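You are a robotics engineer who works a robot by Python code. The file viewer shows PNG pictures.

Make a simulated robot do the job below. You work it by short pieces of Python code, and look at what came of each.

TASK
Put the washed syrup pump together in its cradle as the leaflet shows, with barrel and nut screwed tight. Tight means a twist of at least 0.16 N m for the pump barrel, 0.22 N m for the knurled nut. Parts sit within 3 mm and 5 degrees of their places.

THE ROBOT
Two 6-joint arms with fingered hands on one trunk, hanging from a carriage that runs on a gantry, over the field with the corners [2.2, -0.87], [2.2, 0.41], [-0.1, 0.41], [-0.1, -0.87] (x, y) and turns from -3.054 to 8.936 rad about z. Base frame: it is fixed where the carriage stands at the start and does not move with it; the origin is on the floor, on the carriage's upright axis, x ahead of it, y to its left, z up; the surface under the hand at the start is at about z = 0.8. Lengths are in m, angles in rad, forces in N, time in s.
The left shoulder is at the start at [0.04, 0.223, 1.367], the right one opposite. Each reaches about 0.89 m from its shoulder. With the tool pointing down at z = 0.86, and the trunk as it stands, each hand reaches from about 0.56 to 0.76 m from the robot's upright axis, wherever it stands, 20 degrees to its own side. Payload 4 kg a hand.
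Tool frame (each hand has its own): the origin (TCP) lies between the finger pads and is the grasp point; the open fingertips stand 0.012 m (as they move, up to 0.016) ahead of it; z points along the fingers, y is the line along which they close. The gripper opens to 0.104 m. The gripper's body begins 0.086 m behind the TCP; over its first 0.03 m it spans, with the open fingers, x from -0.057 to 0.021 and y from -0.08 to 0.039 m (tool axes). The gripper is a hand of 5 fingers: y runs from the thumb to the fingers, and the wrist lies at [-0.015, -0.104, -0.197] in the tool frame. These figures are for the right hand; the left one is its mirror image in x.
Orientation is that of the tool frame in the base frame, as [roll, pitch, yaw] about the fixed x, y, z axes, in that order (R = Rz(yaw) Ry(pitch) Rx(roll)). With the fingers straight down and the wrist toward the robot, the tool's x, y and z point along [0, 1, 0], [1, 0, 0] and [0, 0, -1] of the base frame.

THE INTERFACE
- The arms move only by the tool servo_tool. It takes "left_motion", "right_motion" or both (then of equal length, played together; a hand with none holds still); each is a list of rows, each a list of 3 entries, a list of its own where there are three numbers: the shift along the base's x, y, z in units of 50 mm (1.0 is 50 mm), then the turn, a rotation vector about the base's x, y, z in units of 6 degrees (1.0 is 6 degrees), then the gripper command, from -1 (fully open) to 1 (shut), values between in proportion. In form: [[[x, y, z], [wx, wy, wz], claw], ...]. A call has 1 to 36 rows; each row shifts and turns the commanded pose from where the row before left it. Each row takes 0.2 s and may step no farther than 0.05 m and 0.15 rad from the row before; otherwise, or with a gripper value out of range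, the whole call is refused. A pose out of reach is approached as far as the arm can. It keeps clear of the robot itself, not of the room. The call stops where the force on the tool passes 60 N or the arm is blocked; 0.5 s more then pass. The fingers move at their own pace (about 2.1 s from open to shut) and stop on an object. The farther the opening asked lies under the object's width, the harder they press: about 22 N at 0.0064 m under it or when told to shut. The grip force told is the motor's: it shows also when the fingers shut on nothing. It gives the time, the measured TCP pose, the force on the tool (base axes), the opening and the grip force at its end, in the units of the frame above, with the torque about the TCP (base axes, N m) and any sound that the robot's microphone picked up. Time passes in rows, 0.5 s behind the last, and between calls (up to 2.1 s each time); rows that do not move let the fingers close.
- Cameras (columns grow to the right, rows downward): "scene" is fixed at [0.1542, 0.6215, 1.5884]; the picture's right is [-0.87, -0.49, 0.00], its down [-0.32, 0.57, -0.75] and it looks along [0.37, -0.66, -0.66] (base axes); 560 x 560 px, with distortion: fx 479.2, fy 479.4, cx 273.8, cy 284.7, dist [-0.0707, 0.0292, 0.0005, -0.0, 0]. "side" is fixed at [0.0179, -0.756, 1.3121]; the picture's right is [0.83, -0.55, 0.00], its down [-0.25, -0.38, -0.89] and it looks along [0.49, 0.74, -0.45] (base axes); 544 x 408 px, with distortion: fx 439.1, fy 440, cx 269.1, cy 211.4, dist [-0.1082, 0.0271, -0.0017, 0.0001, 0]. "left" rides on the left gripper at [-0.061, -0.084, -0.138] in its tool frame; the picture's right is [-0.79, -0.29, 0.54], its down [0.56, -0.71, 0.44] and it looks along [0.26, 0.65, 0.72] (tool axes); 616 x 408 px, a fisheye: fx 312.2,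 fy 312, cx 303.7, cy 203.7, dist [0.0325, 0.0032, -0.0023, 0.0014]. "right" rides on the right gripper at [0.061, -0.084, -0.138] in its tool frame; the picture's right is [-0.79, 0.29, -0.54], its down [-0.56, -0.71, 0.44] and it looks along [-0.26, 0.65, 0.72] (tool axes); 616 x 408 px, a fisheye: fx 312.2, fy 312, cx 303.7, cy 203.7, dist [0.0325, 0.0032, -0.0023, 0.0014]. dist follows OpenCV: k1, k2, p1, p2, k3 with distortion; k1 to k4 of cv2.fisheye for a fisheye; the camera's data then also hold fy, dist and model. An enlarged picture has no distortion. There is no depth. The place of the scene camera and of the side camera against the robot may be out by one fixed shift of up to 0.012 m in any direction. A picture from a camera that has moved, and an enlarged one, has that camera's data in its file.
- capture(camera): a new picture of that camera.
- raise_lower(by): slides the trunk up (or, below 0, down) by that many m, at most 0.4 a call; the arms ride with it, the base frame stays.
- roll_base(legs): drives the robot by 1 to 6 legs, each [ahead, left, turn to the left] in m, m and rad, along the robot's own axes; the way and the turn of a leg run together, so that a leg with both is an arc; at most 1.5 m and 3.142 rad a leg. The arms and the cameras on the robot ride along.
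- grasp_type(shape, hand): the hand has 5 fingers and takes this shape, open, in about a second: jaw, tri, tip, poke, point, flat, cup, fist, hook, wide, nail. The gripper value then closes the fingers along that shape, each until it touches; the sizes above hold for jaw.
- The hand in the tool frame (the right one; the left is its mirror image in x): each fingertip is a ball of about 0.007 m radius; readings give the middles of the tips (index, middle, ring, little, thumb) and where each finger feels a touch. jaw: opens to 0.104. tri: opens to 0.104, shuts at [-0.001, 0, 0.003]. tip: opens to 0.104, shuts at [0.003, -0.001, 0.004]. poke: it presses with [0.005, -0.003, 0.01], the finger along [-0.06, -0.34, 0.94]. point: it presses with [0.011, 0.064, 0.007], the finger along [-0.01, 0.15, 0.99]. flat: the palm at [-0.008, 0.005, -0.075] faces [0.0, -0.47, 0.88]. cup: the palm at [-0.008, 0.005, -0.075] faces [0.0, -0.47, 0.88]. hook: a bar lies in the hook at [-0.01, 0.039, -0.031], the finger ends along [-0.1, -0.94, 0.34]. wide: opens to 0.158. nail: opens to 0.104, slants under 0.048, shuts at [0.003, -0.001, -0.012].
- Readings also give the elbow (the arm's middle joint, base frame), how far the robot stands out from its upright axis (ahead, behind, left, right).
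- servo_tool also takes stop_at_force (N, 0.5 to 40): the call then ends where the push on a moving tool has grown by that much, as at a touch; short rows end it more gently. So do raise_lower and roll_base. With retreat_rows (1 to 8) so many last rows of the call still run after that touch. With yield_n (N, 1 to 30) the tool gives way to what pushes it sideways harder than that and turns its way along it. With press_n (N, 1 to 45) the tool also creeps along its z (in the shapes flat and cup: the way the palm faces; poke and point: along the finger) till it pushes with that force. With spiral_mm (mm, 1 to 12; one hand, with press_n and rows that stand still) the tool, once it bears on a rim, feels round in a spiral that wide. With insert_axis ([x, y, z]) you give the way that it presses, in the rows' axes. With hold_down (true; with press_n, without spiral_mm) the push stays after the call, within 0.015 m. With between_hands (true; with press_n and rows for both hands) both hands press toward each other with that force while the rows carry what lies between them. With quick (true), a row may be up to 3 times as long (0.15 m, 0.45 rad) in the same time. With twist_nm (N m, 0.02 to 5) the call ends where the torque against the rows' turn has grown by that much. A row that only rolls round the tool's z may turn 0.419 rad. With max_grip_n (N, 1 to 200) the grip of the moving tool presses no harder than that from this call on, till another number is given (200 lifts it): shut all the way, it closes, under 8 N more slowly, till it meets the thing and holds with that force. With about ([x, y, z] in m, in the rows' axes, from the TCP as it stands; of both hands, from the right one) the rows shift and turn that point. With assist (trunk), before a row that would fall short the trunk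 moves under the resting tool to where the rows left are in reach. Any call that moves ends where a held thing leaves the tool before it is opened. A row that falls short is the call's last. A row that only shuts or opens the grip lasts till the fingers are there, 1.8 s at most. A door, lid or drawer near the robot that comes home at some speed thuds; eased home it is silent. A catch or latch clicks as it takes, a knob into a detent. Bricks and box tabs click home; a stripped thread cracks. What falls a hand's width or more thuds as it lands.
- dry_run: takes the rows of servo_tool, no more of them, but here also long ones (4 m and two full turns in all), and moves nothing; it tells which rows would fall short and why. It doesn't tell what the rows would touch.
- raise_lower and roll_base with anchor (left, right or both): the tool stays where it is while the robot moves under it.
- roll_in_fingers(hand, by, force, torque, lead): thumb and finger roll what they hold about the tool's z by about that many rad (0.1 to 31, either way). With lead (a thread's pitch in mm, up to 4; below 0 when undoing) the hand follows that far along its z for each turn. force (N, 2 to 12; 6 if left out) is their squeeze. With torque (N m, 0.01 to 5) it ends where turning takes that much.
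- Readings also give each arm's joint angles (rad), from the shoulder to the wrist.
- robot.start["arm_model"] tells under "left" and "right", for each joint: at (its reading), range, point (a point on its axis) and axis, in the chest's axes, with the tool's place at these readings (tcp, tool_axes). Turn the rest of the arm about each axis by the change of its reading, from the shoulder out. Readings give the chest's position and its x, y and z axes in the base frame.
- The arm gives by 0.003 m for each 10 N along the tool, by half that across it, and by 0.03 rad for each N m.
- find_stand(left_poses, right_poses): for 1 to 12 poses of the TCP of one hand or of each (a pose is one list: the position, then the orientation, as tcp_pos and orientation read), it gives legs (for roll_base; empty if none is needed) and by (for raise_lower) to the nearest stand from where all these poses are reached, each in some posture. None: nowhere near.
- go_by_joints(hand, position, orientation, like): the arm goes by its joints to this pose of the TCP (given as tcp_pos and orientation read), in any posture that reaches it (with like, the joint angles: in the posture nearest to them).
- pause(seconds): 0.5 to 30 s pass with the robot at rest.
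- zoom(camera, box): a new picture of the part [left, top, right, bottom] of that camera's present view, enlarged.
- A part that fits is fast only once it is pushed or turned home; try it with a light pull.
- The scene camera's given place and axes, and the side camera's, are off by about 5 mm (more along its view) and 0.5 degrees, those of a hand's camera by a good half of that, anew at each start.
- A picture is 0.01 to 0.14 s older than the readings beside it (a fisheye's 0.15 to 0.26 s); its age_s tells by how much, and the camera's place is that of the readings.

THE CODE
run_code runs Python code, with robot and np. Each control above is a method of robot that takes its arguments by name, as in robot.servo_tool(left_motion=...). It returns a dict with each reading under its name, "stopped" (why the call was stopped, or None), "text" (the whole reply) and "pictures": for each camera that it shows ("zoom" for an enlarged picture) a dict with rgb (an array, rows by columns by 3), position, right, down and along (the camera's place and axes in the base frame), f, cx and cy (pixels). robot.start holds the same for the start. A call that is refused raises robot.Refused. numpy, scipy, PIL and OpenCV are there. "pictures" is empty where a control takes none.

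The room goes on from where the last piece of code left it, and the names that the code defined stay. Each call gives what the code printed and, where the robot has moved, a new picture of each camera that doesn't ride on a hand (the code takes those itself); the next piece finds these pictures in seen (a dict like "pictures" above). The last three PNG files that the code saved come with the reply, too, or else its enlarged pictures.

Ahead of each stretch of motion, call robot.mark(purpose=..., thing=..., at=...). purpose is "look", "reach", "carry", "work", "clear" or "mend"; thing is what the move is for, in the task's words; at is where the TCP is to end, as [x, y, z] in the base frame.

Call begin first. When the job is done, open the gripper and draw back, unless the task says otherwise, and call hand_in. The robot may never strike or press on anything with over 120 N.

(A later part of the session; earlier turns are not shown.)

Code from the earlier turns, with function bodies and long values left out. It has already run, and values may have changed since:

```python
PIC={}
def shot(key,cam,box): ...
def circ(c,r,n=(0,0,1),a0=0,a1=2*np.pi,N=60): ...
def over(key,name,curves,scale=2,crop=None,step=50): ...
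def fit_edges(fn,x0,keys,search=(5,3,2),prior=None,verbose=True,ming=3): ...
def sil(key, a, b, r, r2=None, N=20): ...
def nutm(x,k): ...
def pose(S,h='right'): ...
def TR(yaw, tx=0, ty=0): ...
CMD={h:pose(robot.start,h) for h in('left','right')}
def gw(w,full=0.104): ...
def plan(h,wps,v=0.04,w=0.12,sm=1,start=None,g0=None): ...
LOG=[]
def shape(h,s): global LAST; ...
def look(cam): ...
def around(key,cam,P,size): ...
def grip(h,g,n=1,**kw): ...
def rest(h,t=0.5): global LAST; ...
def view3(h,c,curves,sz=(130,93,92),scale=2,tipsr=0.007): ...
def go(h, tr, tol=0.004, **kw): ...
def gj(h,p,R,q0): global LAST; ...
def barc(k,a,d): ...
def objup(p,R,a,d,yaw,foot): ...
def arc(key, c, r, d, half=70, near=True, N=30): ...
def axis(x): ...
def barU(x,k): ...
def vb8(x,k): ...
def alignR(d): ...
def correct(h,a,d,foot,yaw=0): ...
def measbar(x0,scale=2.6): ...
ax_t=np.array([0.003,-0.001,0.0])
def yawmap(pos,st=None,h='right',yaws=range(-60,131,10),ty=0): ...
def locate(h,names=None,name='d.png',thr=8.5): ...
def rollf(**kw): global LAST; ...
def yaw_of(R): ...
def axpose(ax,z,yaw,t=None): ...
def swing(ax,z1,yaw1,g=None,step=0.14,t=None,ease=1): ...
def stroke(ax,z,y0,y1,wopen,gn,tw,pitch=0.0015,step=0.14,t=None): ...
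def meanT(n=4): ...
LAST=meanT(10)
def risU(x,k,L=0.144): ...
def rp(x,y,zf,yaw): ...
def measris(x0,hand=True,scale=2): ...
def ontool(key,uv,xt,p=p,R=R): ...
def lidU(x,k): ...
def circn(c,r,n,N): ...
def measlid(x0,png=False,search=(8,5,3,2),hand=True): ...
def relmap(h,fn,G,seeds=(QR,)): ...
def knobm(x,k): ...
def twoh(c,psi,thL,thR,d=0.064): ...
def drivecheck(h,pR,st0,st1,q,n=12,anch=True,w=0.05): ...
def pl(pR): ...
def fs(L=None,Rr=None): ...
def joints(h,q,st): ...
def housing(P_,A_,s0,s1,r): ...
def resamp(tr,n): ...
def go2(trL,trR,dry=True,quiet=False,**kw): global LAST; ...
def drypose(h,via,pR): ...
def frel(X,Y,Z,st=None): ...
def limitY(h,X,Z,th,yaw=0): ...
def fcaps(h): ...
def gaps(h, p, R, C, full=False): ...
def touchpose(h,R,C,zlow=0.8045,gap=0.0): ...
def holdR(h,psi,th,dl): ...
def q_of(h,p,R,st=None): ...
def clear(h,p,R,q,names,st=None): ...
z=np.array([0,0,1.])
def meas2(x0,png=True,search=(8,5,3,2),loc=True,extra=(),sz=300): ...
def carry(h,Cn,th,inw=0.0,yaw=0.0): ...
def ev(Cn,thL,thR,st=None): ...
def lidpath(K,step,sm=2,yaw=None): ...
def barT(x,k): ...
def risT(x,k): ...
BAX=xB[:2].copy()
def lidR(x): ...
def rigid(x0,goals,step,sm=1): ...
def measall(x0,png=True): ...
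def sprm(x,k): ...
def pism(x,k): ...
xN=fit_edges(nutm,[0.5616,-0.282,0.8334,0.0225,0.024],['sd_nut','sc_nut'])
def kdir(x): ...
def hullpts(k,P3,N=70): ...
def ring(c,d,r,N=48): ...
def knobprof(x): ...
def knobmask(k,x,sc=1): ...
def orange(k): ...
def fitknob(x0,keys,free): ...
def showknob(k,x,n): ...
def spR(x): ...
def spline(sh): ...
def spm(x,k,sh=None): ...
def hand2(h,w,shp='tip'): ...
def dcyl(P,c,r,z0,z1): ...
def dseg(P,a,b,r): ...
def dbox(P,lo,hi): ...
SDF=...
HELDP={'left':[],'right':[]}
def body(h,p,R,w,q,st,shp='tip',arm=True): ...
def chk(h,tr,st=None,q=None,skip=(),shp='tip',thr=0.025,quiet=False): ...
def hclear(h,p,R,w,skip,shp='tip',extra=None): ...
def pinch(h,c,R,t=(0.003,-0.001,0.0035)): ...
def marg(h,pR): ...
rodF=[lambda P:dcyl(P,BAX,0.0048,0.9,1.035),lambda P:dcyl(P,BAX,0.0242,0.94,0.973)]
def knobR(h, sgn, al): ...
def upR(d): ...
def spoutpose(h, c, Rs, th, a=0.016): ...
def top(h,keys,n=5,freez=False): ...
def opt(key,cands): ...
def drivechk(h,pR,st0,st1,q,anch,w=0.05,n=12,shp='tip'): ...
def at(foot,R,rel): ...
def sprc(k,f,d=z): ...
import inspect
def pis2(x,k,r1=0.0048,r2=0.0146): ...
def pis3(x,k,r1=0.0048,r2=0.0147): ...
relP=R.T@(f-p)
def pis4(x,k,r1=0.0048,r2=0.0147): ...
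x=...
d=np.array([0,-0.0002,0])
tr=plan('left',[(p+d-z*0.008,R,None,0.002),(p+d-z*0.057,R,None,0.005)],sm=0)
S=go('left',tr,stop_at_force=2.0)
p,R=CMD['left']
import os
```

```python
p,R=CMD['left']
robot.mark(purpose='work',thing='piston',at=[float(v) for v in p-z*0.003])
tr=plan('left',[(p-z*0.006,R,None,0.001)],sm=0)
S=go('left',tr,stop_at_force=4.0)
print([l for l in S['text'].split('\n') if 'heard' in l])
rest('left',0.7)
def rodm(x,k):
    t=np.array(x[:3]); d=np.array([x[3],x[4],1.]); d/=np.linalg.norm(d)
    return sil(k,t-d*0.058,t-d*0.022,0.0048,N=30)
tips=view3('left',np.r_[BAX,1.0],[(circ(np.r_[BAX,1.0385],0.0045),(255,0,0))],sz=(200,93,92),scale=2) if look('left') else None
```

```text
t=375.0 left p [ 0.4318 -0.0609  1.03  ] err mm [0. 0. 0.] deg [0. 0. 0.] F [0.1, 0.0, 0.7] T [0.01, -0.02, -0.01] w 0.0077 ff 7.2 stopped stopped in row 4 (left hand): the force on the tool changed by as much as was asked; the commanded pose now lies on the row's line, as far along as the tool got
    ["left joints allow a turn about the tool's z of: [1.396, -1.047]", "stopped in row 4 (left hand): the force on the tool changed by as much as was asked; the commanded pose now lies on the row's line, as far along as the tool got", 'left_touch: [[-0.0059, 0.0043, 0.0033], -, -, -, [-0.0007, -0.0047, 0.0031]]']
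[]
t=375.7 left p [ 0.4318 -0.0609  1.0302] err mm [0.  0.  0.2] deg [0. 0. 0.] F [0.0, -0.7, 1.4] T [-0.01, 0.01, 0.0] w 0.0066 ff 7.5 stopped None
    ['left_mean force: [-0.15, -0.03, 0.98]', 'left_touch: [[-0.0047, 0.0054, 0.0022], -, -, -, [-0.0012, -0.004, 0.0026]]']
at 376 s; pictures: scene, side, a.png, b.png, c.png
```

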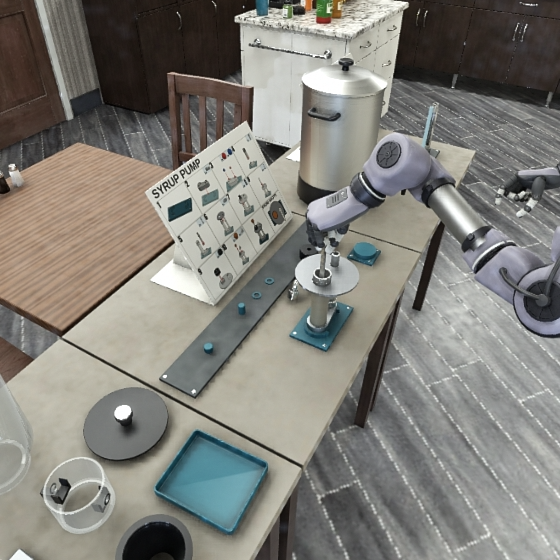

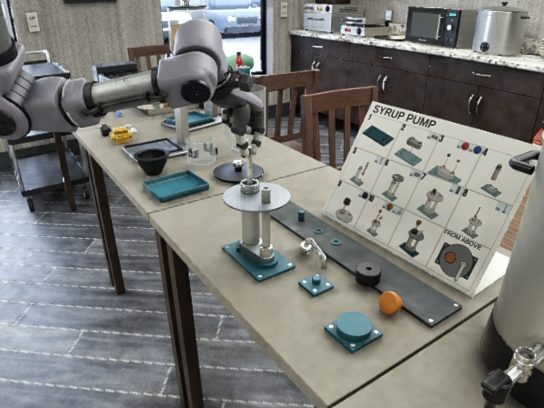

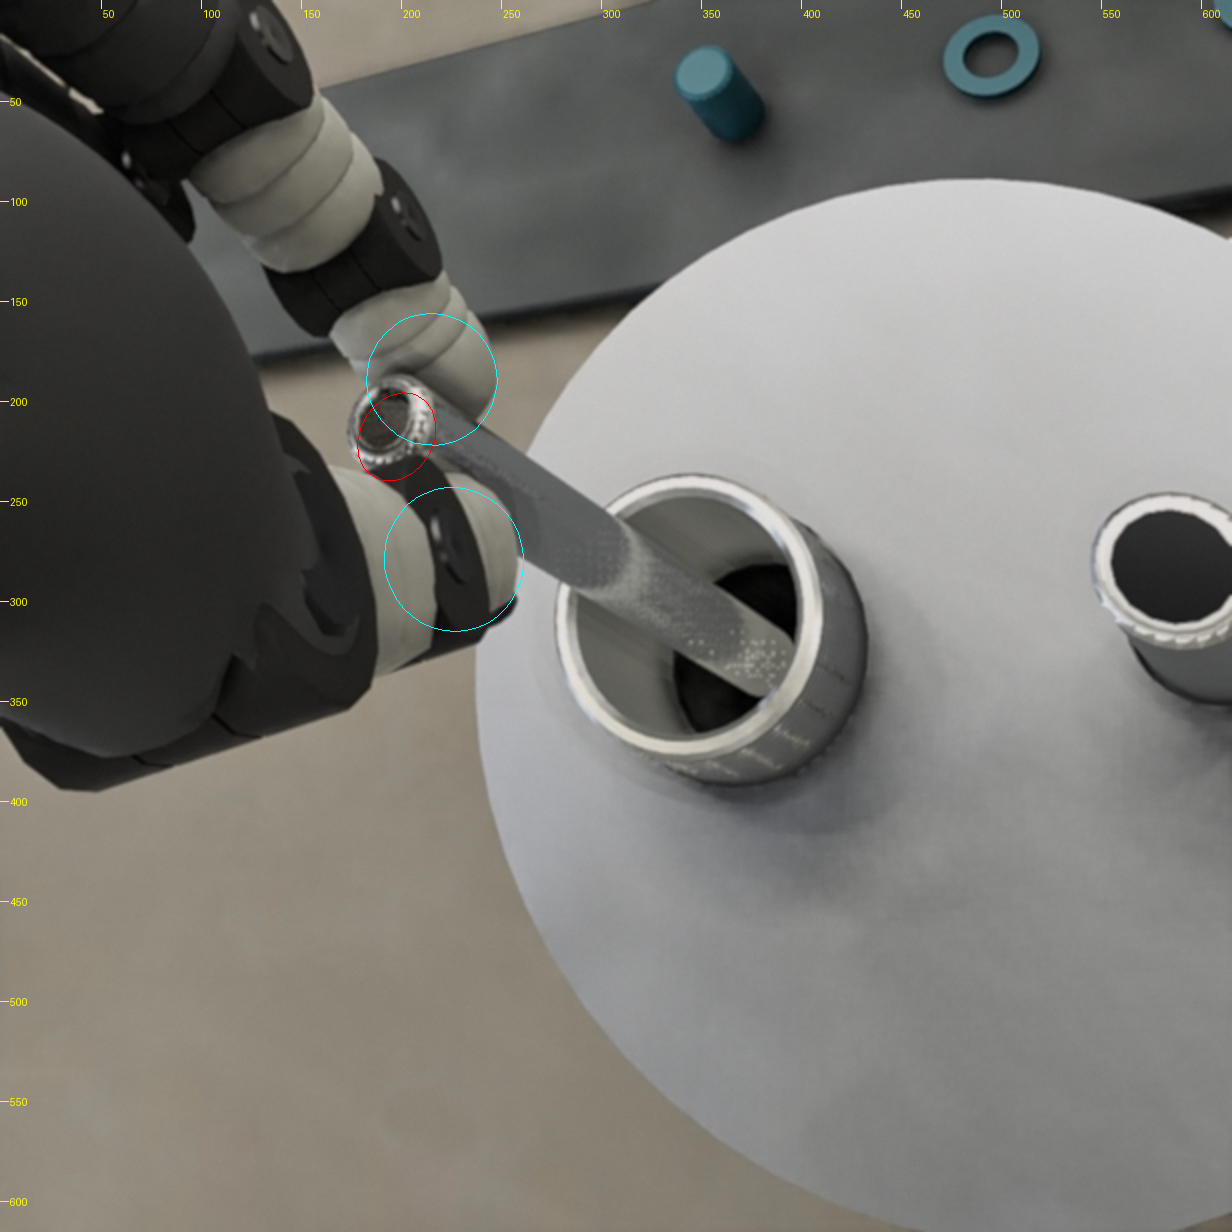

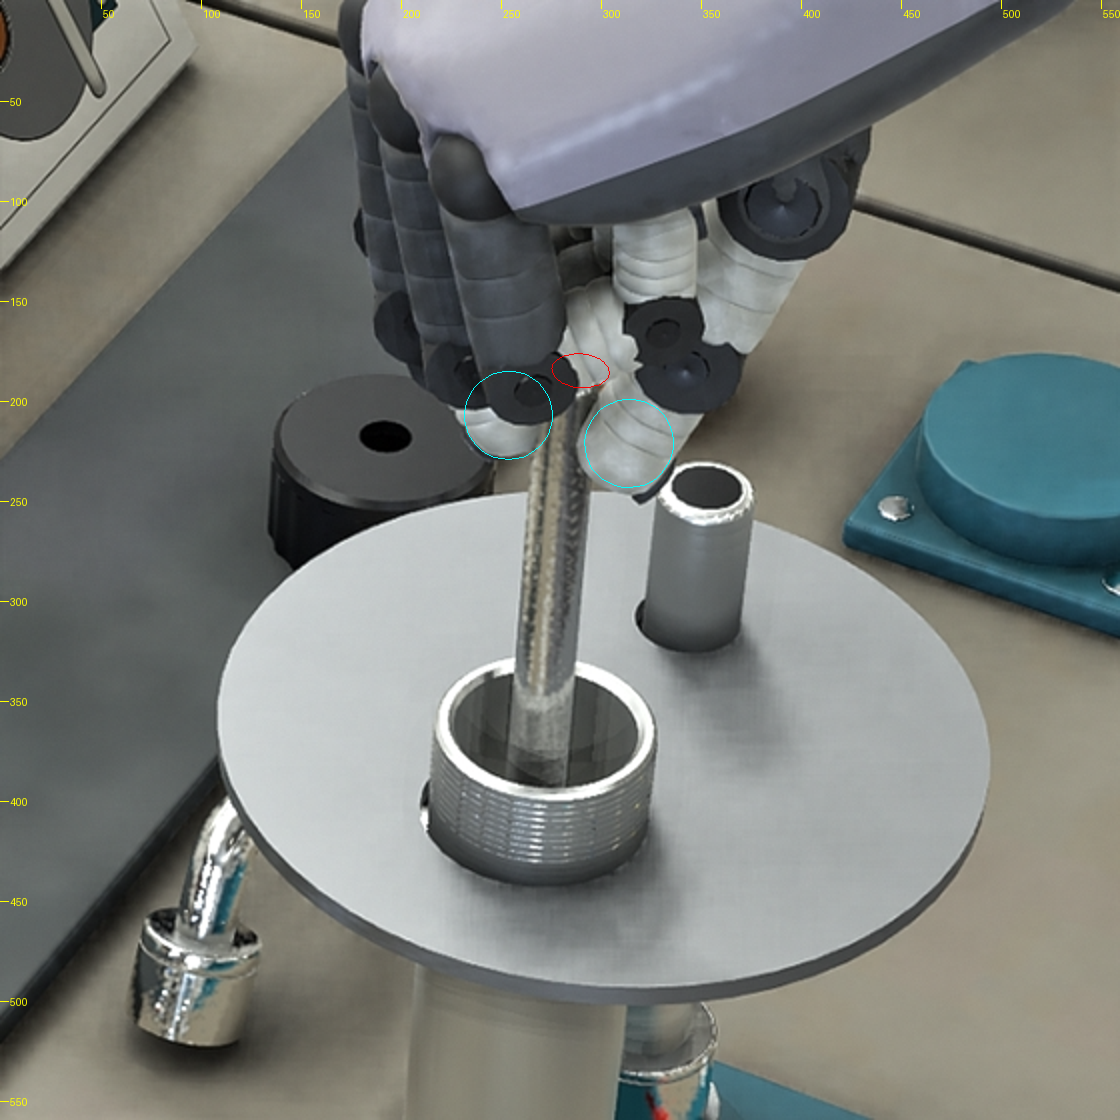

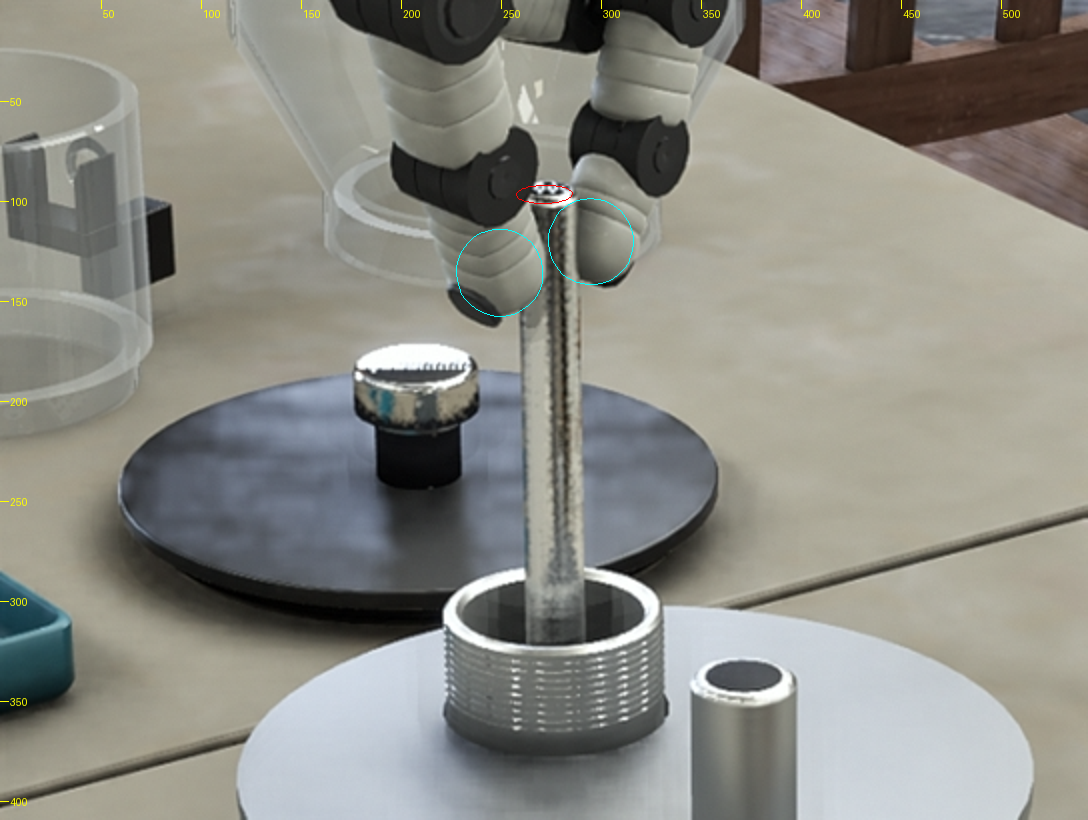

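```python
print(ax_t)
for S in LOG:
    if S.get('right_shape') in('tri','jaw') or True:
        try:
            p,R=pose(S,'right')
            if np.hypot(*(p[:2]-BAX))<0.012 and 0.93<p[2]<0.99:
                print(S['clock'],S['right_shape'],p.round(4),round(yaw_of(R)),S['right_width'],S['right_finger_force'],S['right_force'],S['right_torque'],(S['stopped'] or '')[:60],[l for l in S['text'].split('\n') if 'heard' in l])
        except Exception as e: pass
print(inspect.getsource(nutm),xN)
around('sc','scene',np.r_[xN[:2],0.83],93); around('sd','side',np.r_[xN[:2],0.83],92)
xN2=fit_edges(nutm,xN,['sc','sd'],prior=[0.005,0.005,0.001]+[0.0003]*(len(xN)-3))
for k,n in zip(['sc','sd'],'bc'): over(k,n+'.png',[(c,(255,0,0)) for c in nutm(xN2,k)],scale=2)
```

```text
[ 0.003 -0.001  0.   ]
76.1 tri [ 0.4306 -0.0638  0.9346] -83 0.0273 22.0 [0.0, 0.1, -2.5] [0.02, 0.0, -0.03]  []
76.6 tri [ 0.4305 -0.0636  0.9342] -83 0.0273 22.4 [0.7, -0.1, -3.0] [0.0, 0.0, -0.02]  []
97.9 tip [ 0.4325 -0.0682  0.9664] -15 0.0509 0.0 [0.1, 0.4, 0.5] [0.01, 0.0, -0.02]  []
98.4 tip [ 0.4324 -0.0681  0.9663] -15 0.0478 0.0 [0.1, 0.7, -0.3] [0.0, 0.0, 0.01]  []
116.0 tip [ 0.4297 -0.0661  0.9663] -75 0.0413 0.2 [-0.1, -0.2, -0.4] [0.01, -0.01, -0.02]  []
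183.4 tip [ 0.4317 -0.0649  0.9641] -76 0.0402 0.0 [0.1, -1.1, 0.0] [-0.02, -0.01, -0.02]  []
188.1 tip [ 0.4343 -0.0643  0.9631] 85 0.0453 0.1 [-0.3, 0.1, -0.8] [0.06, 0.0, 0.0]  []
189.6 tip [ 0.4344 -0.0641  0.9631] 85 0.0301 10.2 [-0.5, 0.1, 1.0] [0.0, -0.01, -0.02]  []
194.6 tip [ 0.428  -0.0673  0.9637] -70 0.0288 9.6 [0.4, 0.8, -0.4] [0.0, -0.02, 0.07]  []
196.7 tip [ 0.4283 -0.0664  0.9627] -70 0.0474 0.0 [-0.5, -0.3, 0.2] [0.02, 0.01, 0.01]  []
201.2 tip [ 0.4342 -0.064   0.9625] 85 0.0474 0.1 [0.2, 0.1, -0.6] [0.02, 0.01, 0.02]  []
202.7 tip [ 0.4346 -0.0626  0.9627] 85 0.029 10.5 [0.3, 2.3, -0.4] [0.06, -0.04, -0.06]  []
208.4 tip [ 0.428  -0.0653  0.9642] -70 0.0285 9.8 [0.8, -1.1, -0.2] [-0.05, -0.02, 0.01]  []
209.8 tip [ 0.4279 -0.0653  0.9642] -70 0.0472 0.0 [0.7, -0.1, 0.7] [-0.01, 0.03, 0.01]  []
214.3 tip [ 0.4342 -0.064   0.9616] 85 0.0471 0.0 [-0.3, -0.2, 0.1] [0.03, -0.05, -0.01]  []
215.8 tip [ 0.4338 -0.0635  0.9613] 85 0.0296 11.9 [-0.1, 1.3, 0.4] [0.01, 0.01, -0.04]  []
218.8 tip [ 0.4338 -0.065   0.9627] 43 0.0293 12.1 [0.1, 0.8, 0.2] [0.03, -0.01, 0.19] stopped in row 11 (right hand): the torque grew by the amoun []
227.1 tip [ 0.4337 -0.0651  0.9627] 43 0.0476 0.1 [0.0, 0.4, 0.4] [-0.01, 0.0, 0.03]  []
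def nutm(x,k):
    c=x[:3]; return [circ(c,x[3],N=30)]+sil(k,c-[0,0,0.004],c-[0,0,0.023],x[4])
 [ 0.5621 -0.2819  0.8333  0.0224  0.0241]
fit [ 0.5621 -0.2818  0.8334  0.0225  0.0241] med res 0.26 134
at 376 s; pictures: b.png, c.png
```

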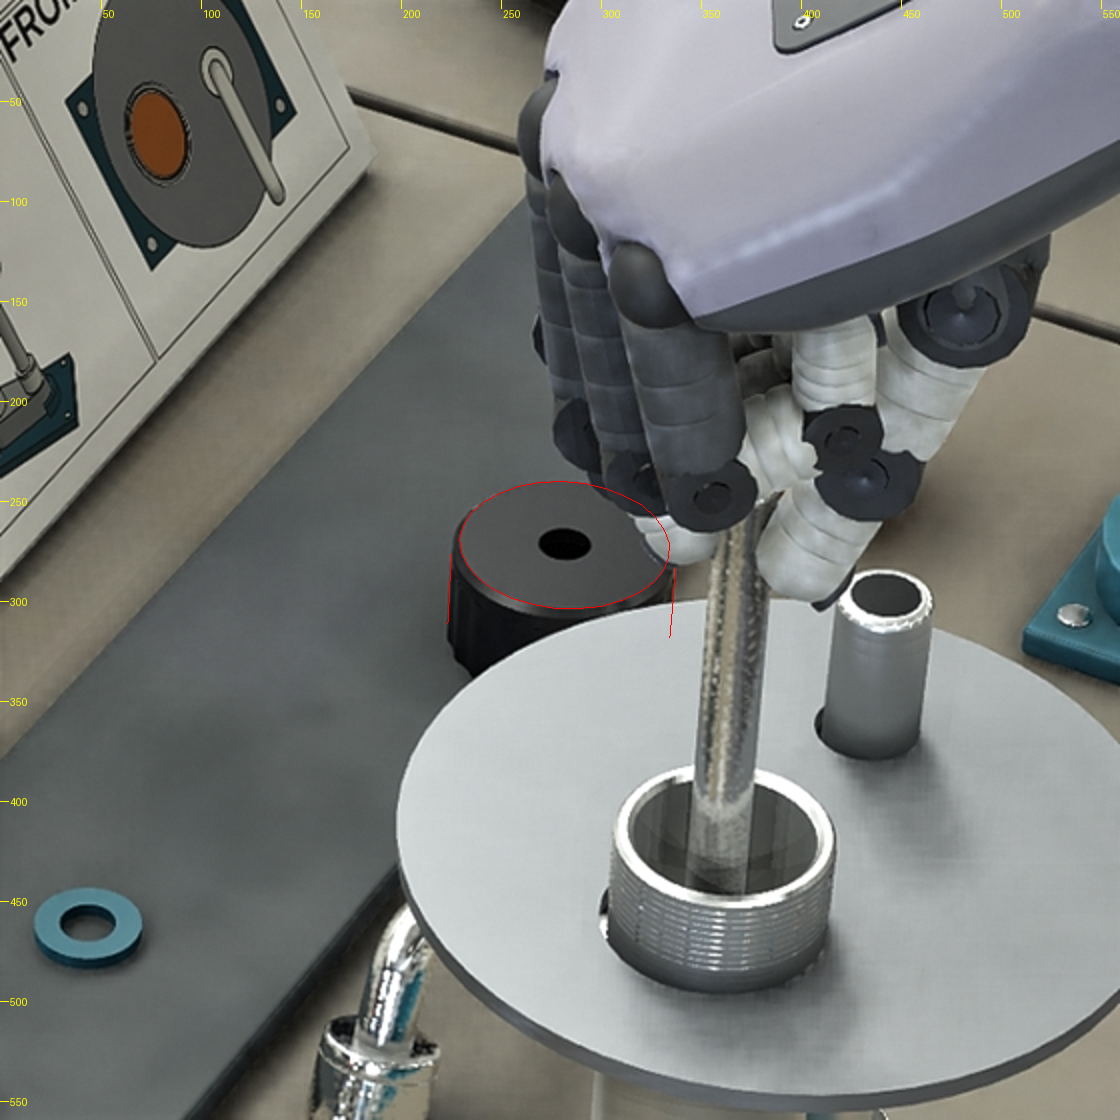

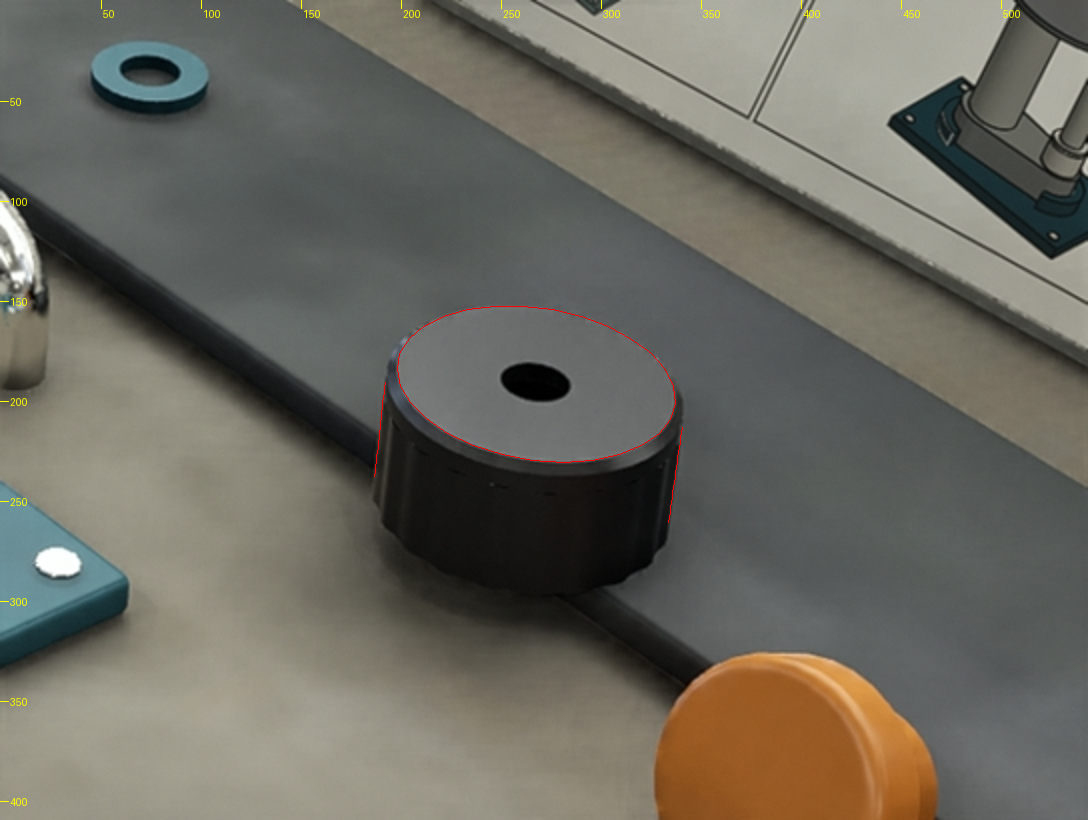

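```python
HELDP['left']=[]
SDF['rod']=rodF[0]
print(rodF[0](np.array([[BAX[0],BAX[1],1.05],[BAX[0]+0.01,BAX[1],1.0]])), rodF[1](np.array([[BAX[0]+0.01,BAX[1],0.99],[BAX[0]+0.03,BAX[1],0.96]])))
def cylS(c,r,z0,z1):
    def f(P):
        dr=np.hypot(P[:,0]-c[0],P[:,1]-c[1])-r; dz=np.maximum(z0-P[:,2],P[:,2]-z1)
        return np.minimum(np.maximum(dr,dz),0)+np.hypot(np.maximum(dr,0),np.maximum(dz,0))
    return f
SDF['rod']=cylS(BAX,0.0065,0.95,1.039)
tN=(-0.0003,-0.0005,0.0035)
p,R=CMD['left']
for yaw in (-70,-55,-40,-25,-10,5,20,30):
    Rn=TR(yaw); pk=pinch('left',np.r_[xN[:2],0.827],Rn,tN)
    tr=plan('left',[(p+z*0.03,R,gw(0.04)),(p+np.array([0.05,-0.06,0.03]),TR(15),gw(0.07)),(pk[0]+z*0.07,Rn,None),(pk[0],Rn,None)],g0=gw(0.03))
    print(yaw,end=' '); q=chk('left',tr,skip=('nut',),shp='tri')
    hi=pinch('left',np.r_[BAX,1.068],TR(30),tN)
    tr=plan('left',[(pk[0]+z*0.07,Rn,None),(hi[0]+np.array([0.05,-0.07,-0.02]),TR(30),None),(hi[0],TR(30),None)],start=pk,g0=gw(0.046))
    print('   ',end=' '); q=chk('left',tr,skip=('nut',),shp='tri',q=q)
```

```text
[0.015  0.0052] [0.017  0.0058]
-70 left rows 18 margin 0.17 sv 0.012 ikerr 0.0063 dq 0.39 q [ 0.82  0.18  0.    0.21  0.91 -0.8  -1.47] {'knob': (0.0245, 'ix2', 18), 'table': (0.018, 'md2', 18), 'rack': (0.0105, 'md2', 18), 'rod': (0.007, 'th2', 0)}
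    left rows 20 margin 0.00 sv 0.012 ikerr 1.4538 dq 2.34 q [-0.19  0.47  0.    2.17 -0.12 -1.66  1.1 ] {'table': (0.018, 'ix2', 0), 'rack': (0.0105, 'ix2', 0)}
-55 left rows 16 margin 0.35 sv 0.043 ikerr 0.0000 dq 0.22 q [ 0.55  0.15  0.    0.67  0.68 -0.77 -0.95] {'table': (0.018, 'md2', 16), 'rack': (0.0105, 'md2', 16), 'rod': (0.007, 'th2', 0)}
    left rows 18 margin 0.34 sv 0.043 ikerr 0.0000 dq 0.22 q [-0.19  0.47  0.    2.17 -0.12 -1.66  1.1 ] {'table': (0.018, 'ix2', 0), 'rack': (0.0105, 'ix2', 0)}
-40 left rows 14 margin 0.30 sv 0.064 ikerr 0.0000 dq 0.19 q [ 0.46  0.1   0.    0.8   0.42 -0.67 -0.53] {'table': (0.018, 'md2', 14), 'rack': (0.0105, 'md2', 14), 'rod': (0.007, 'th2', 0)}
    left rows 16 margin 0.30 sv 0.064 ikerr 0.0000 dq 0.19 q [-0.19  0.47  0.    2.17 -0.12 -1.66  1.1 ] {'table': (0.018, 'ix2', 0), 'rack': (0.0105, 'ix2', 0)}
-25 left rows 12 margin 0.25 sv 0.073 ikerr 0.0000 dq 0.19 q [ 0.42  0.05  0.    0.82  0.08 -0.59 -0.06] {'table': (0.018, 'md2', 12), 'rack': (0.0105, 'md2', 12), 'rod': (0.007, 'th2', 0)}
    left rows 13 margin 0.25 sv 0.066 ikerr 0.0000 dq 0.19 q [-0.19  0.47  0.    2.17 -0.12 -1.66  1.1 ] {'table': (0.018, 'ix2', 0), 'rack': (0.0105, 'ix2', 0)}
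-10 left rows 12 margin 0.21 sv 0.060 ikerr 0.0000 dq 0.20 q [ 0.41  0.01  0.    0.76 -0.29 -0.56  0.46] {'table': (0.018, 'md2', 12), 'rack': (0.0105, 'md2', 12), 'rod': (0.007, 'th2', 0)}
    left rows 11 margin 0.21 sv 0.060 ikerr 0.0000 dq 0.21 q [-0.19  0.47  0.    2.17 -0.12 -1.66  1.1 ] {'table': (0.018, 'ix2', 0), 'rack': (0.0105, 'ix2', 0)}
5 left rows 12 margin 0.17 sv 0.053 ikerr 0.0000 dq 0.21 q [ 0.44 -0.02  0.    0.66 -0.6  -0.61  0.95] {'table': (0.018, 'md2', 12), 'rack': (0.0105, 'md2', 12), 'rod': (0.007, 'th2', 0)}
    left rows 11 margin 0.17 sv 0.053 ikerr 0.0000 dq 0.21 q [-0.19  0.47  0.    2.17 -0.12 -1.66  1.1 ] {'table': (0.018, 'ix2', 0), 'rack': (0.0105, 'ix2', 0)}
20 left rows 12 margin 0.13 sv 0.048 ikerr 0.0000 dq 0.23 q [ 0.5  -0.05  0.    0.52 -0.8  -0.71  1.34] {'table': (0.018, 'md2', 12), 'rack': (0.0105, 'md2', 12), 'rod': (0.007, 'th2', 0)}
    left rows 11 margin 0.13 sv 0.048 ikerr 0.0000 dq 0.23 q [-0.19  0.47  0.    2.17 -0.12 -1.66  1.1 ] {'table': (0.018, 'ix2', 0), 'rack': (0.0105, 'ix2', 0)}
30 left rows 12 margin 0.12 sv 0.036 ikerr 0.0000 dq 0.26 q [ 0.58 -0.06  0.    0.38 -0.89 -0.78  1.59] {'table': (0.018, 'md2', 12), 'rack': (0.0105, 'md2', 12), 'rod': (0.007, 'th2', 0)}
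    left rows 11 margin 0.12 sv 0.036 ikerr 0.0000 dq 0.26 q [-0.19  0.47  0.    2.17 -0.12 -1.66  1.1 ] {'table': (0.018, 'ix2', 0), 'rack': (0.0105, 'ix2', 0)}
at 376 s; pictures: none, as the robot has not moved
```

```python
Rn=TR(-15); pk=pinch('left',np.r_[xN[:2],0.827],Rn,tN)
p,R=CMD['left']
robot.mark(purpose='clear',thing='piston',at=[float(v) for v in p+z*0.03])
S=grip('left',gw(0.026))
tr=plan('left',[(p+z*0.016,R,gw(0.032),0.01),(p+z*0.034,R,gw(0.04),0.02),(p+np.array([0.05,-0.06,0.03]),TR(15),gw(0.06)),(pk[0]+np.array([-0.01,0.02,0.10]),Rn,gw(0.09)),(pk[0]+z*0.045,Rn,gw(0.10),0.03)],sm=2)
chk('left',tr)
robot.mark(purpose='reach',thing='knurled nut',at=[float(v) for v in pk[0]])
S=go('left',tr)
if S and not S['stopped']:
    shape('left','tri')
    look('left'); locate('left',name='e.png')
    tips=view3('left',np.r_[xN[:2],0.83],lambda k:[(c,(255,0,0)) for c in nutm(xN2,k)],sz=(170,93,92))
```

```text
t=377.3 left p [ 0.432  -0.0595  1.0303] err mm [0.2 1.4 0.3] deg [0. 0. 0.] F [1.2, -0.6, 0.5] T [0.02, 0.01, -0.02] w 0.024 ff 0.1 stopped None
    ["left joints allow a turn about the tool's z of: [1.396, -1.047]", 'left_mean force: [-0.19, -0.14, 0.43]']
left rows 14 margin 0.22 sv 0.069 ikerr 0.0000 dq 0.15 q [ 0.34  0.02  0.    1.05 -0.13 -0.76  0.24] {'rod': (0.0051, 'th2', 0)}
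t=380.6 left p [ 0.5619 -0.2824  0.8768] err mm [-0.6 -0.1  1.3] deg [-0.2  -0.1   0.11] F [0.2, 0.4, 0.2] T [0.0, 0.03, -0.01] w 0.0891 ff 0.1 stopped None
    ["left joints allow a turn about the tool's z of: [1.222, -1.222]"]
tri [[-0.0106, 0.0535, 0.004], [0.0105, 0.0517, 0.0046], [0.0257, -0.0066, -0.0559], [0.0426, -0.0107, -0.062], [0.0002, -0.0593, 0.0015]] 0.0934
locate [ 0.5619 -0.2831  0.8752] -read [ 0.1 -0.8 -1.4] -cmd [-0.6 -0.9 -0.3] [('k_pm', 0.3), ('k_mm', 0.2), ('p_pm', 0.2), ('w1', 0.4), ('w2', 0.3)]
at 385 s; pictures: scene, side, a.png, b.png, c.png
```

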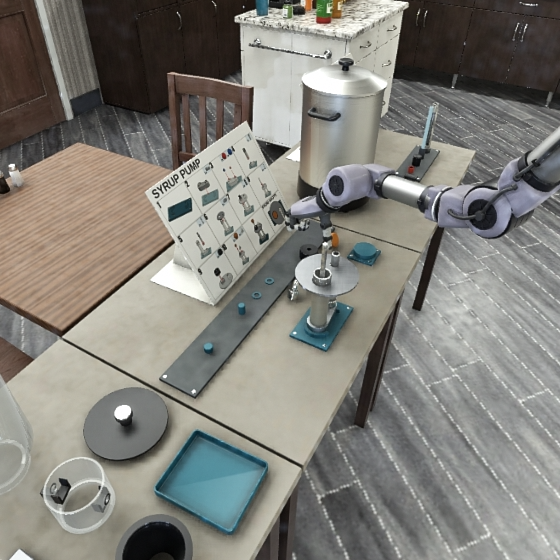

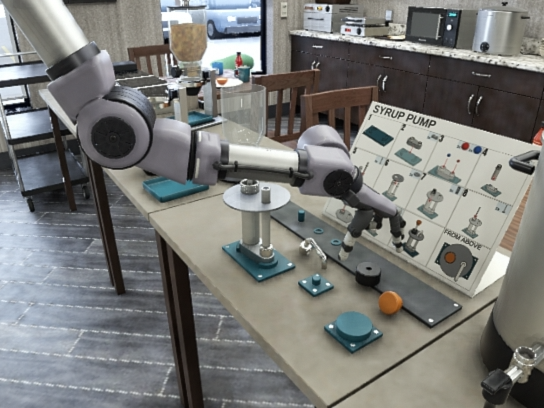

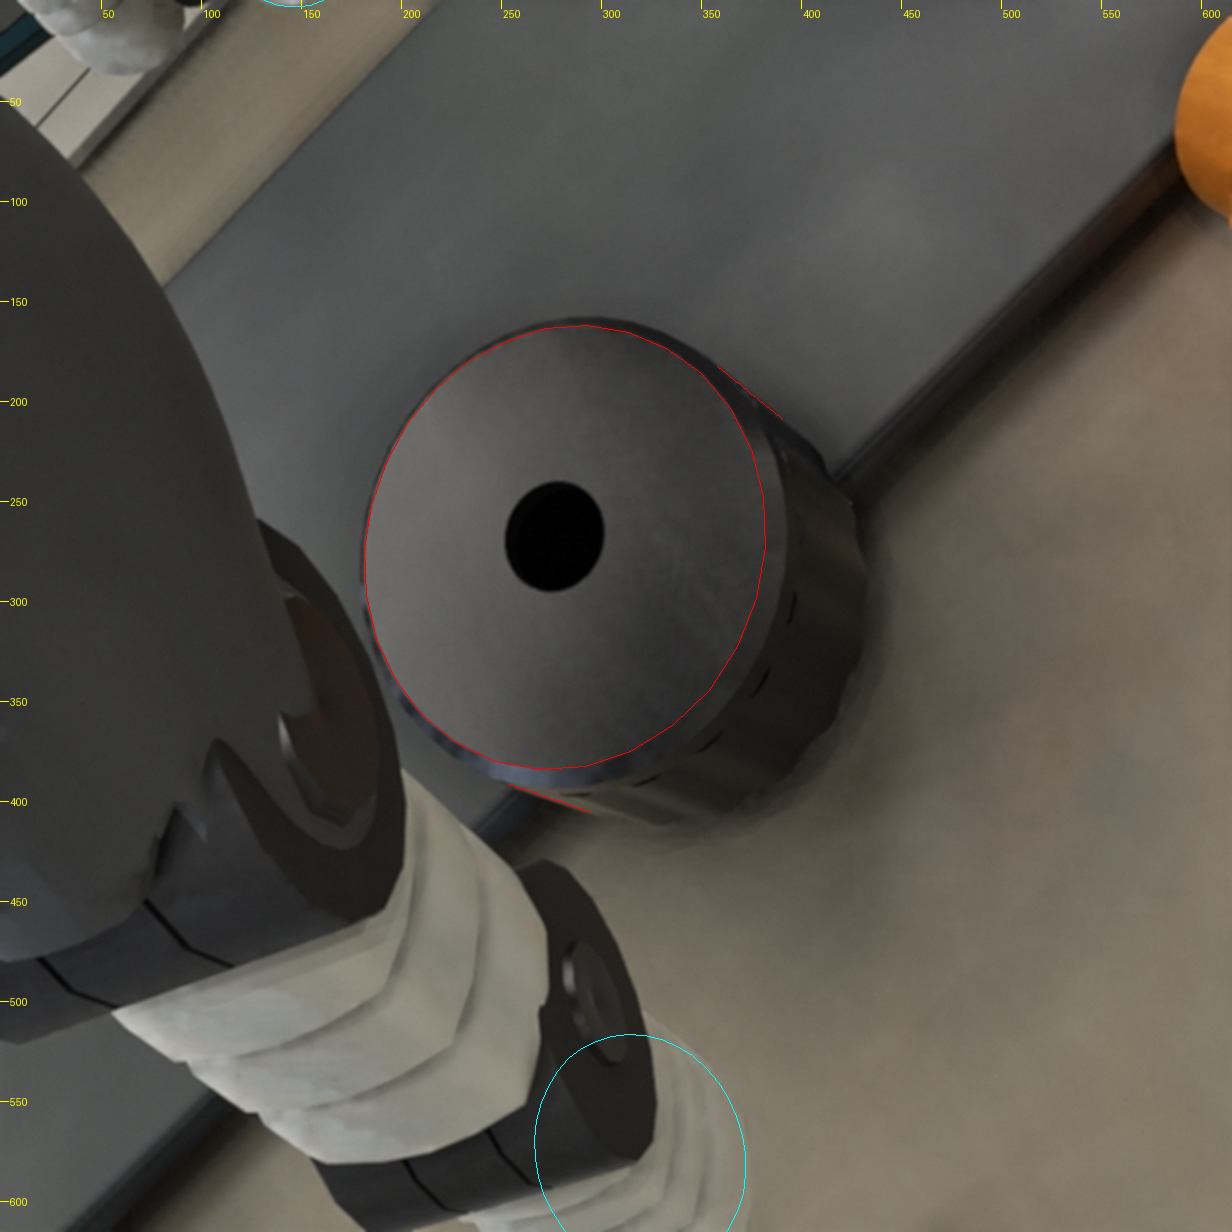

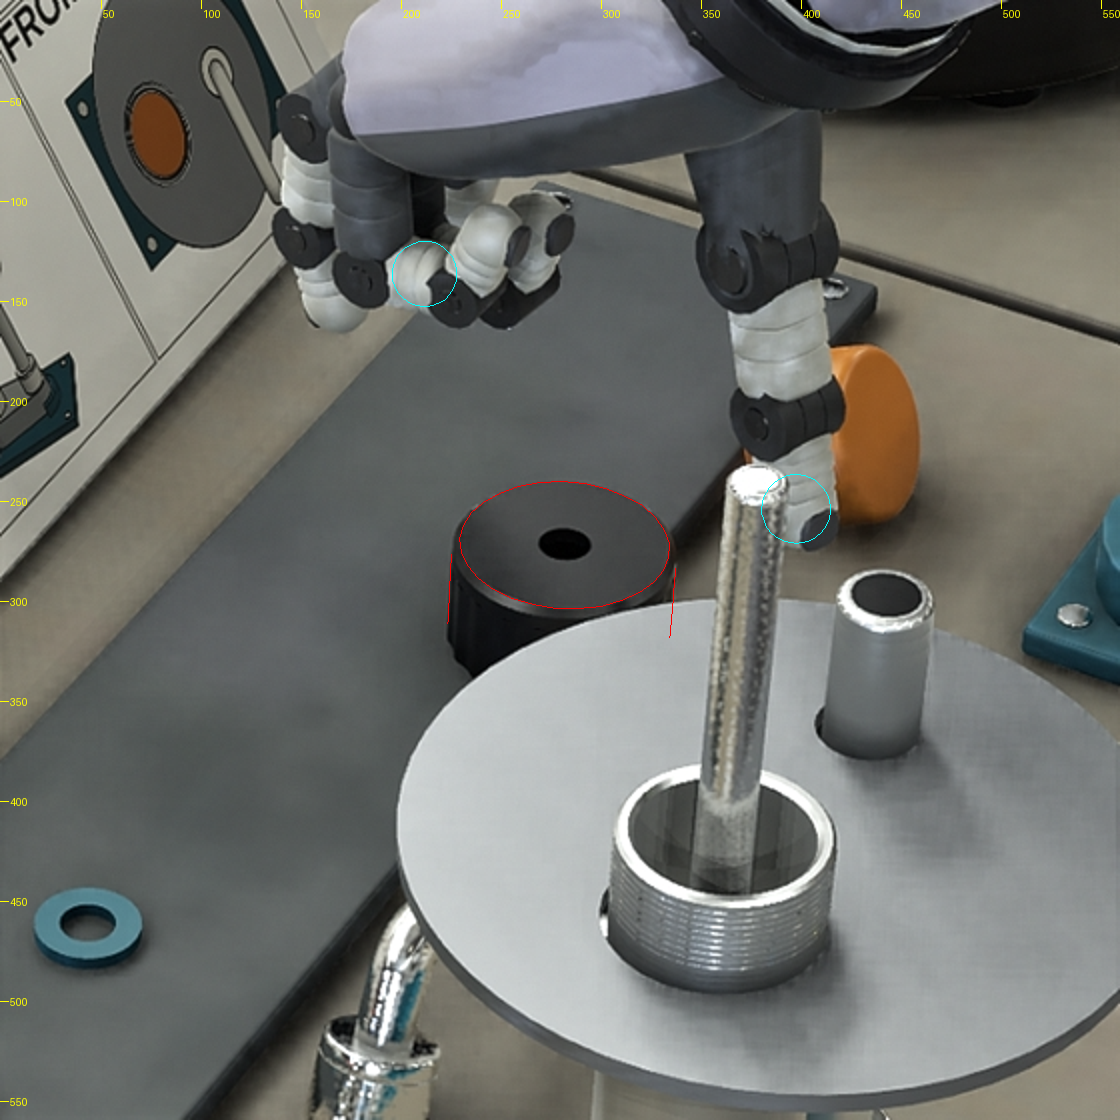

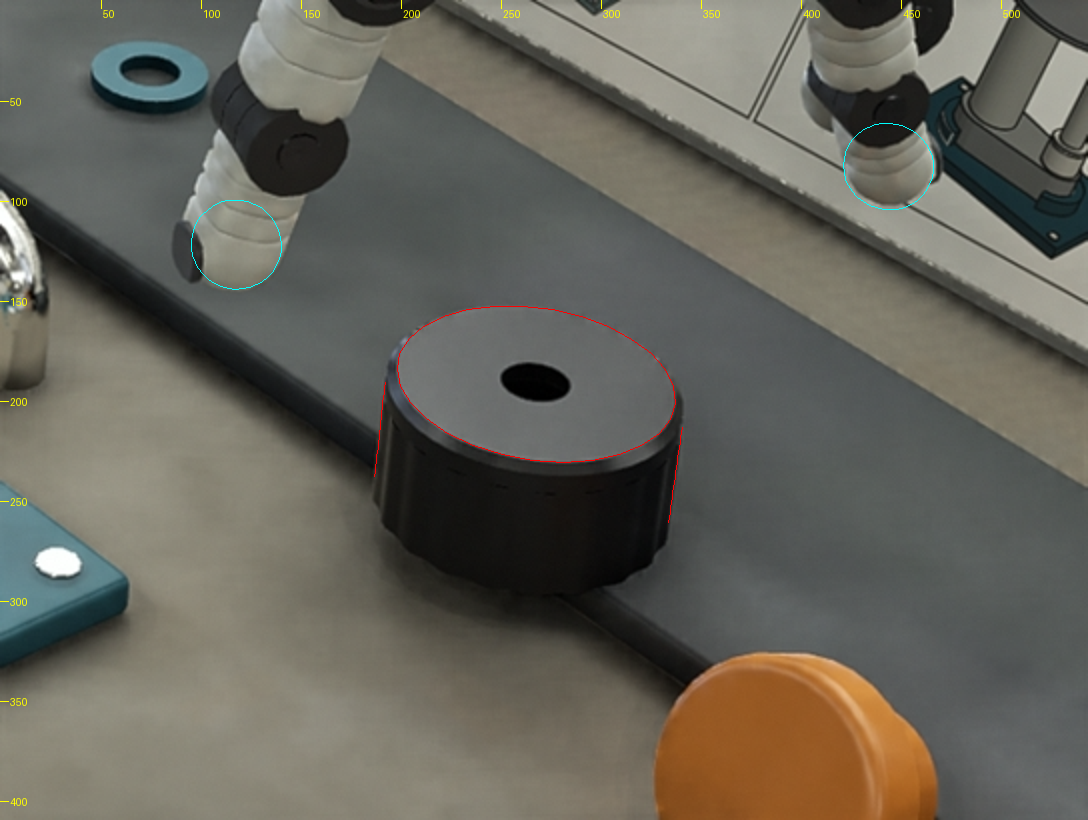

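```python
xN3=fit_edges(nutm,xN2,['h','sc','sd'],prior=[0.005,0.005,0.001,0.0003,0.0003])
pk=pinch('left',np.r_[xN3[:2],0.8265],Rn,tN)
tr=plan('left',[(pk[0]+z*0.015,Rn,gw(0.072),0.012),(pk[0],Rn,gw(0.064),0.007)],sm=1)
chk('left',tr,shp='tri')
S=go('left',tr)
rest('left'); look('left'); locate('left',name='e.png')
p,R=CMD['left']; print('nut in tool',R.T@(xN3[:3]-p), LAST['left_fingertips'])
tips=view3('left',np.r_[xN[:2],0.83],lambda k:[(c,(255,0,0)) for c in nutm(xN3,k)],sz=(220,93,92))
```

```text
fit [ 0.562  -0.2818  0.8334  0.0225  0.0242] med res 0.24 201
left rows 6 margin 0.22 sv 0.064 ikerr 0.0000 dq 0.06 q [ 0.41  0.02  0.    0.78 -0.17 -0.56  0.29] {'nut': (0.0083, 'th2', 6), 'table': (0.0175, 'md2', 6), 'rack': (0.01, 'md2', 6)}
t=389.2 left p [ 0.5623 -0.2823  0.8304] err mm [-0.1 -0.1  0.4] deg [-0.23 -0.21  0.12] F [0.5, 0.2, -0.9] T [-0.03, 0.01, -0.01] w 0.0651 ff 0.1 stopped None
    ["left joints allow a turn about the tool's z of: [0.873, -0.873]"]
t=389.7 left p [ 0.5621 -0.2823  0.8303] err mm [-0.3 -0.1  0.3] deg [-0.2  -0.1   0.11] F [0.1, 0.2, 0.7] T [-0.03, 0.01, 0.01] w 0.0641 ff 0.1 stopped None
    ['left_mean force: [0.27, -0.21, -0.46]']
locate [ 0.5626 -0.2815  0.8299] -read [ 0.5  0.8 -0.4] -cmd [ 0.2  0.7 -0.1] [('k_pm', 0.4), ('k_mm', 0.2), ('w1', 0.2), ('w2', 0.1)]
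nut in tool [-0.0004 -0.0005 -0.0035] [[-0.0088, 0.039, 0.0033], [0.0101, 0.0393, 0.0036], [0.0255, -0.0076, -0.0553], [0.042, -0.0096, -0.0619], [-0.0004, -0.0401, 0.0024]]
at 390 s; pictures: scene, side, a.png, b.png, c.png
```

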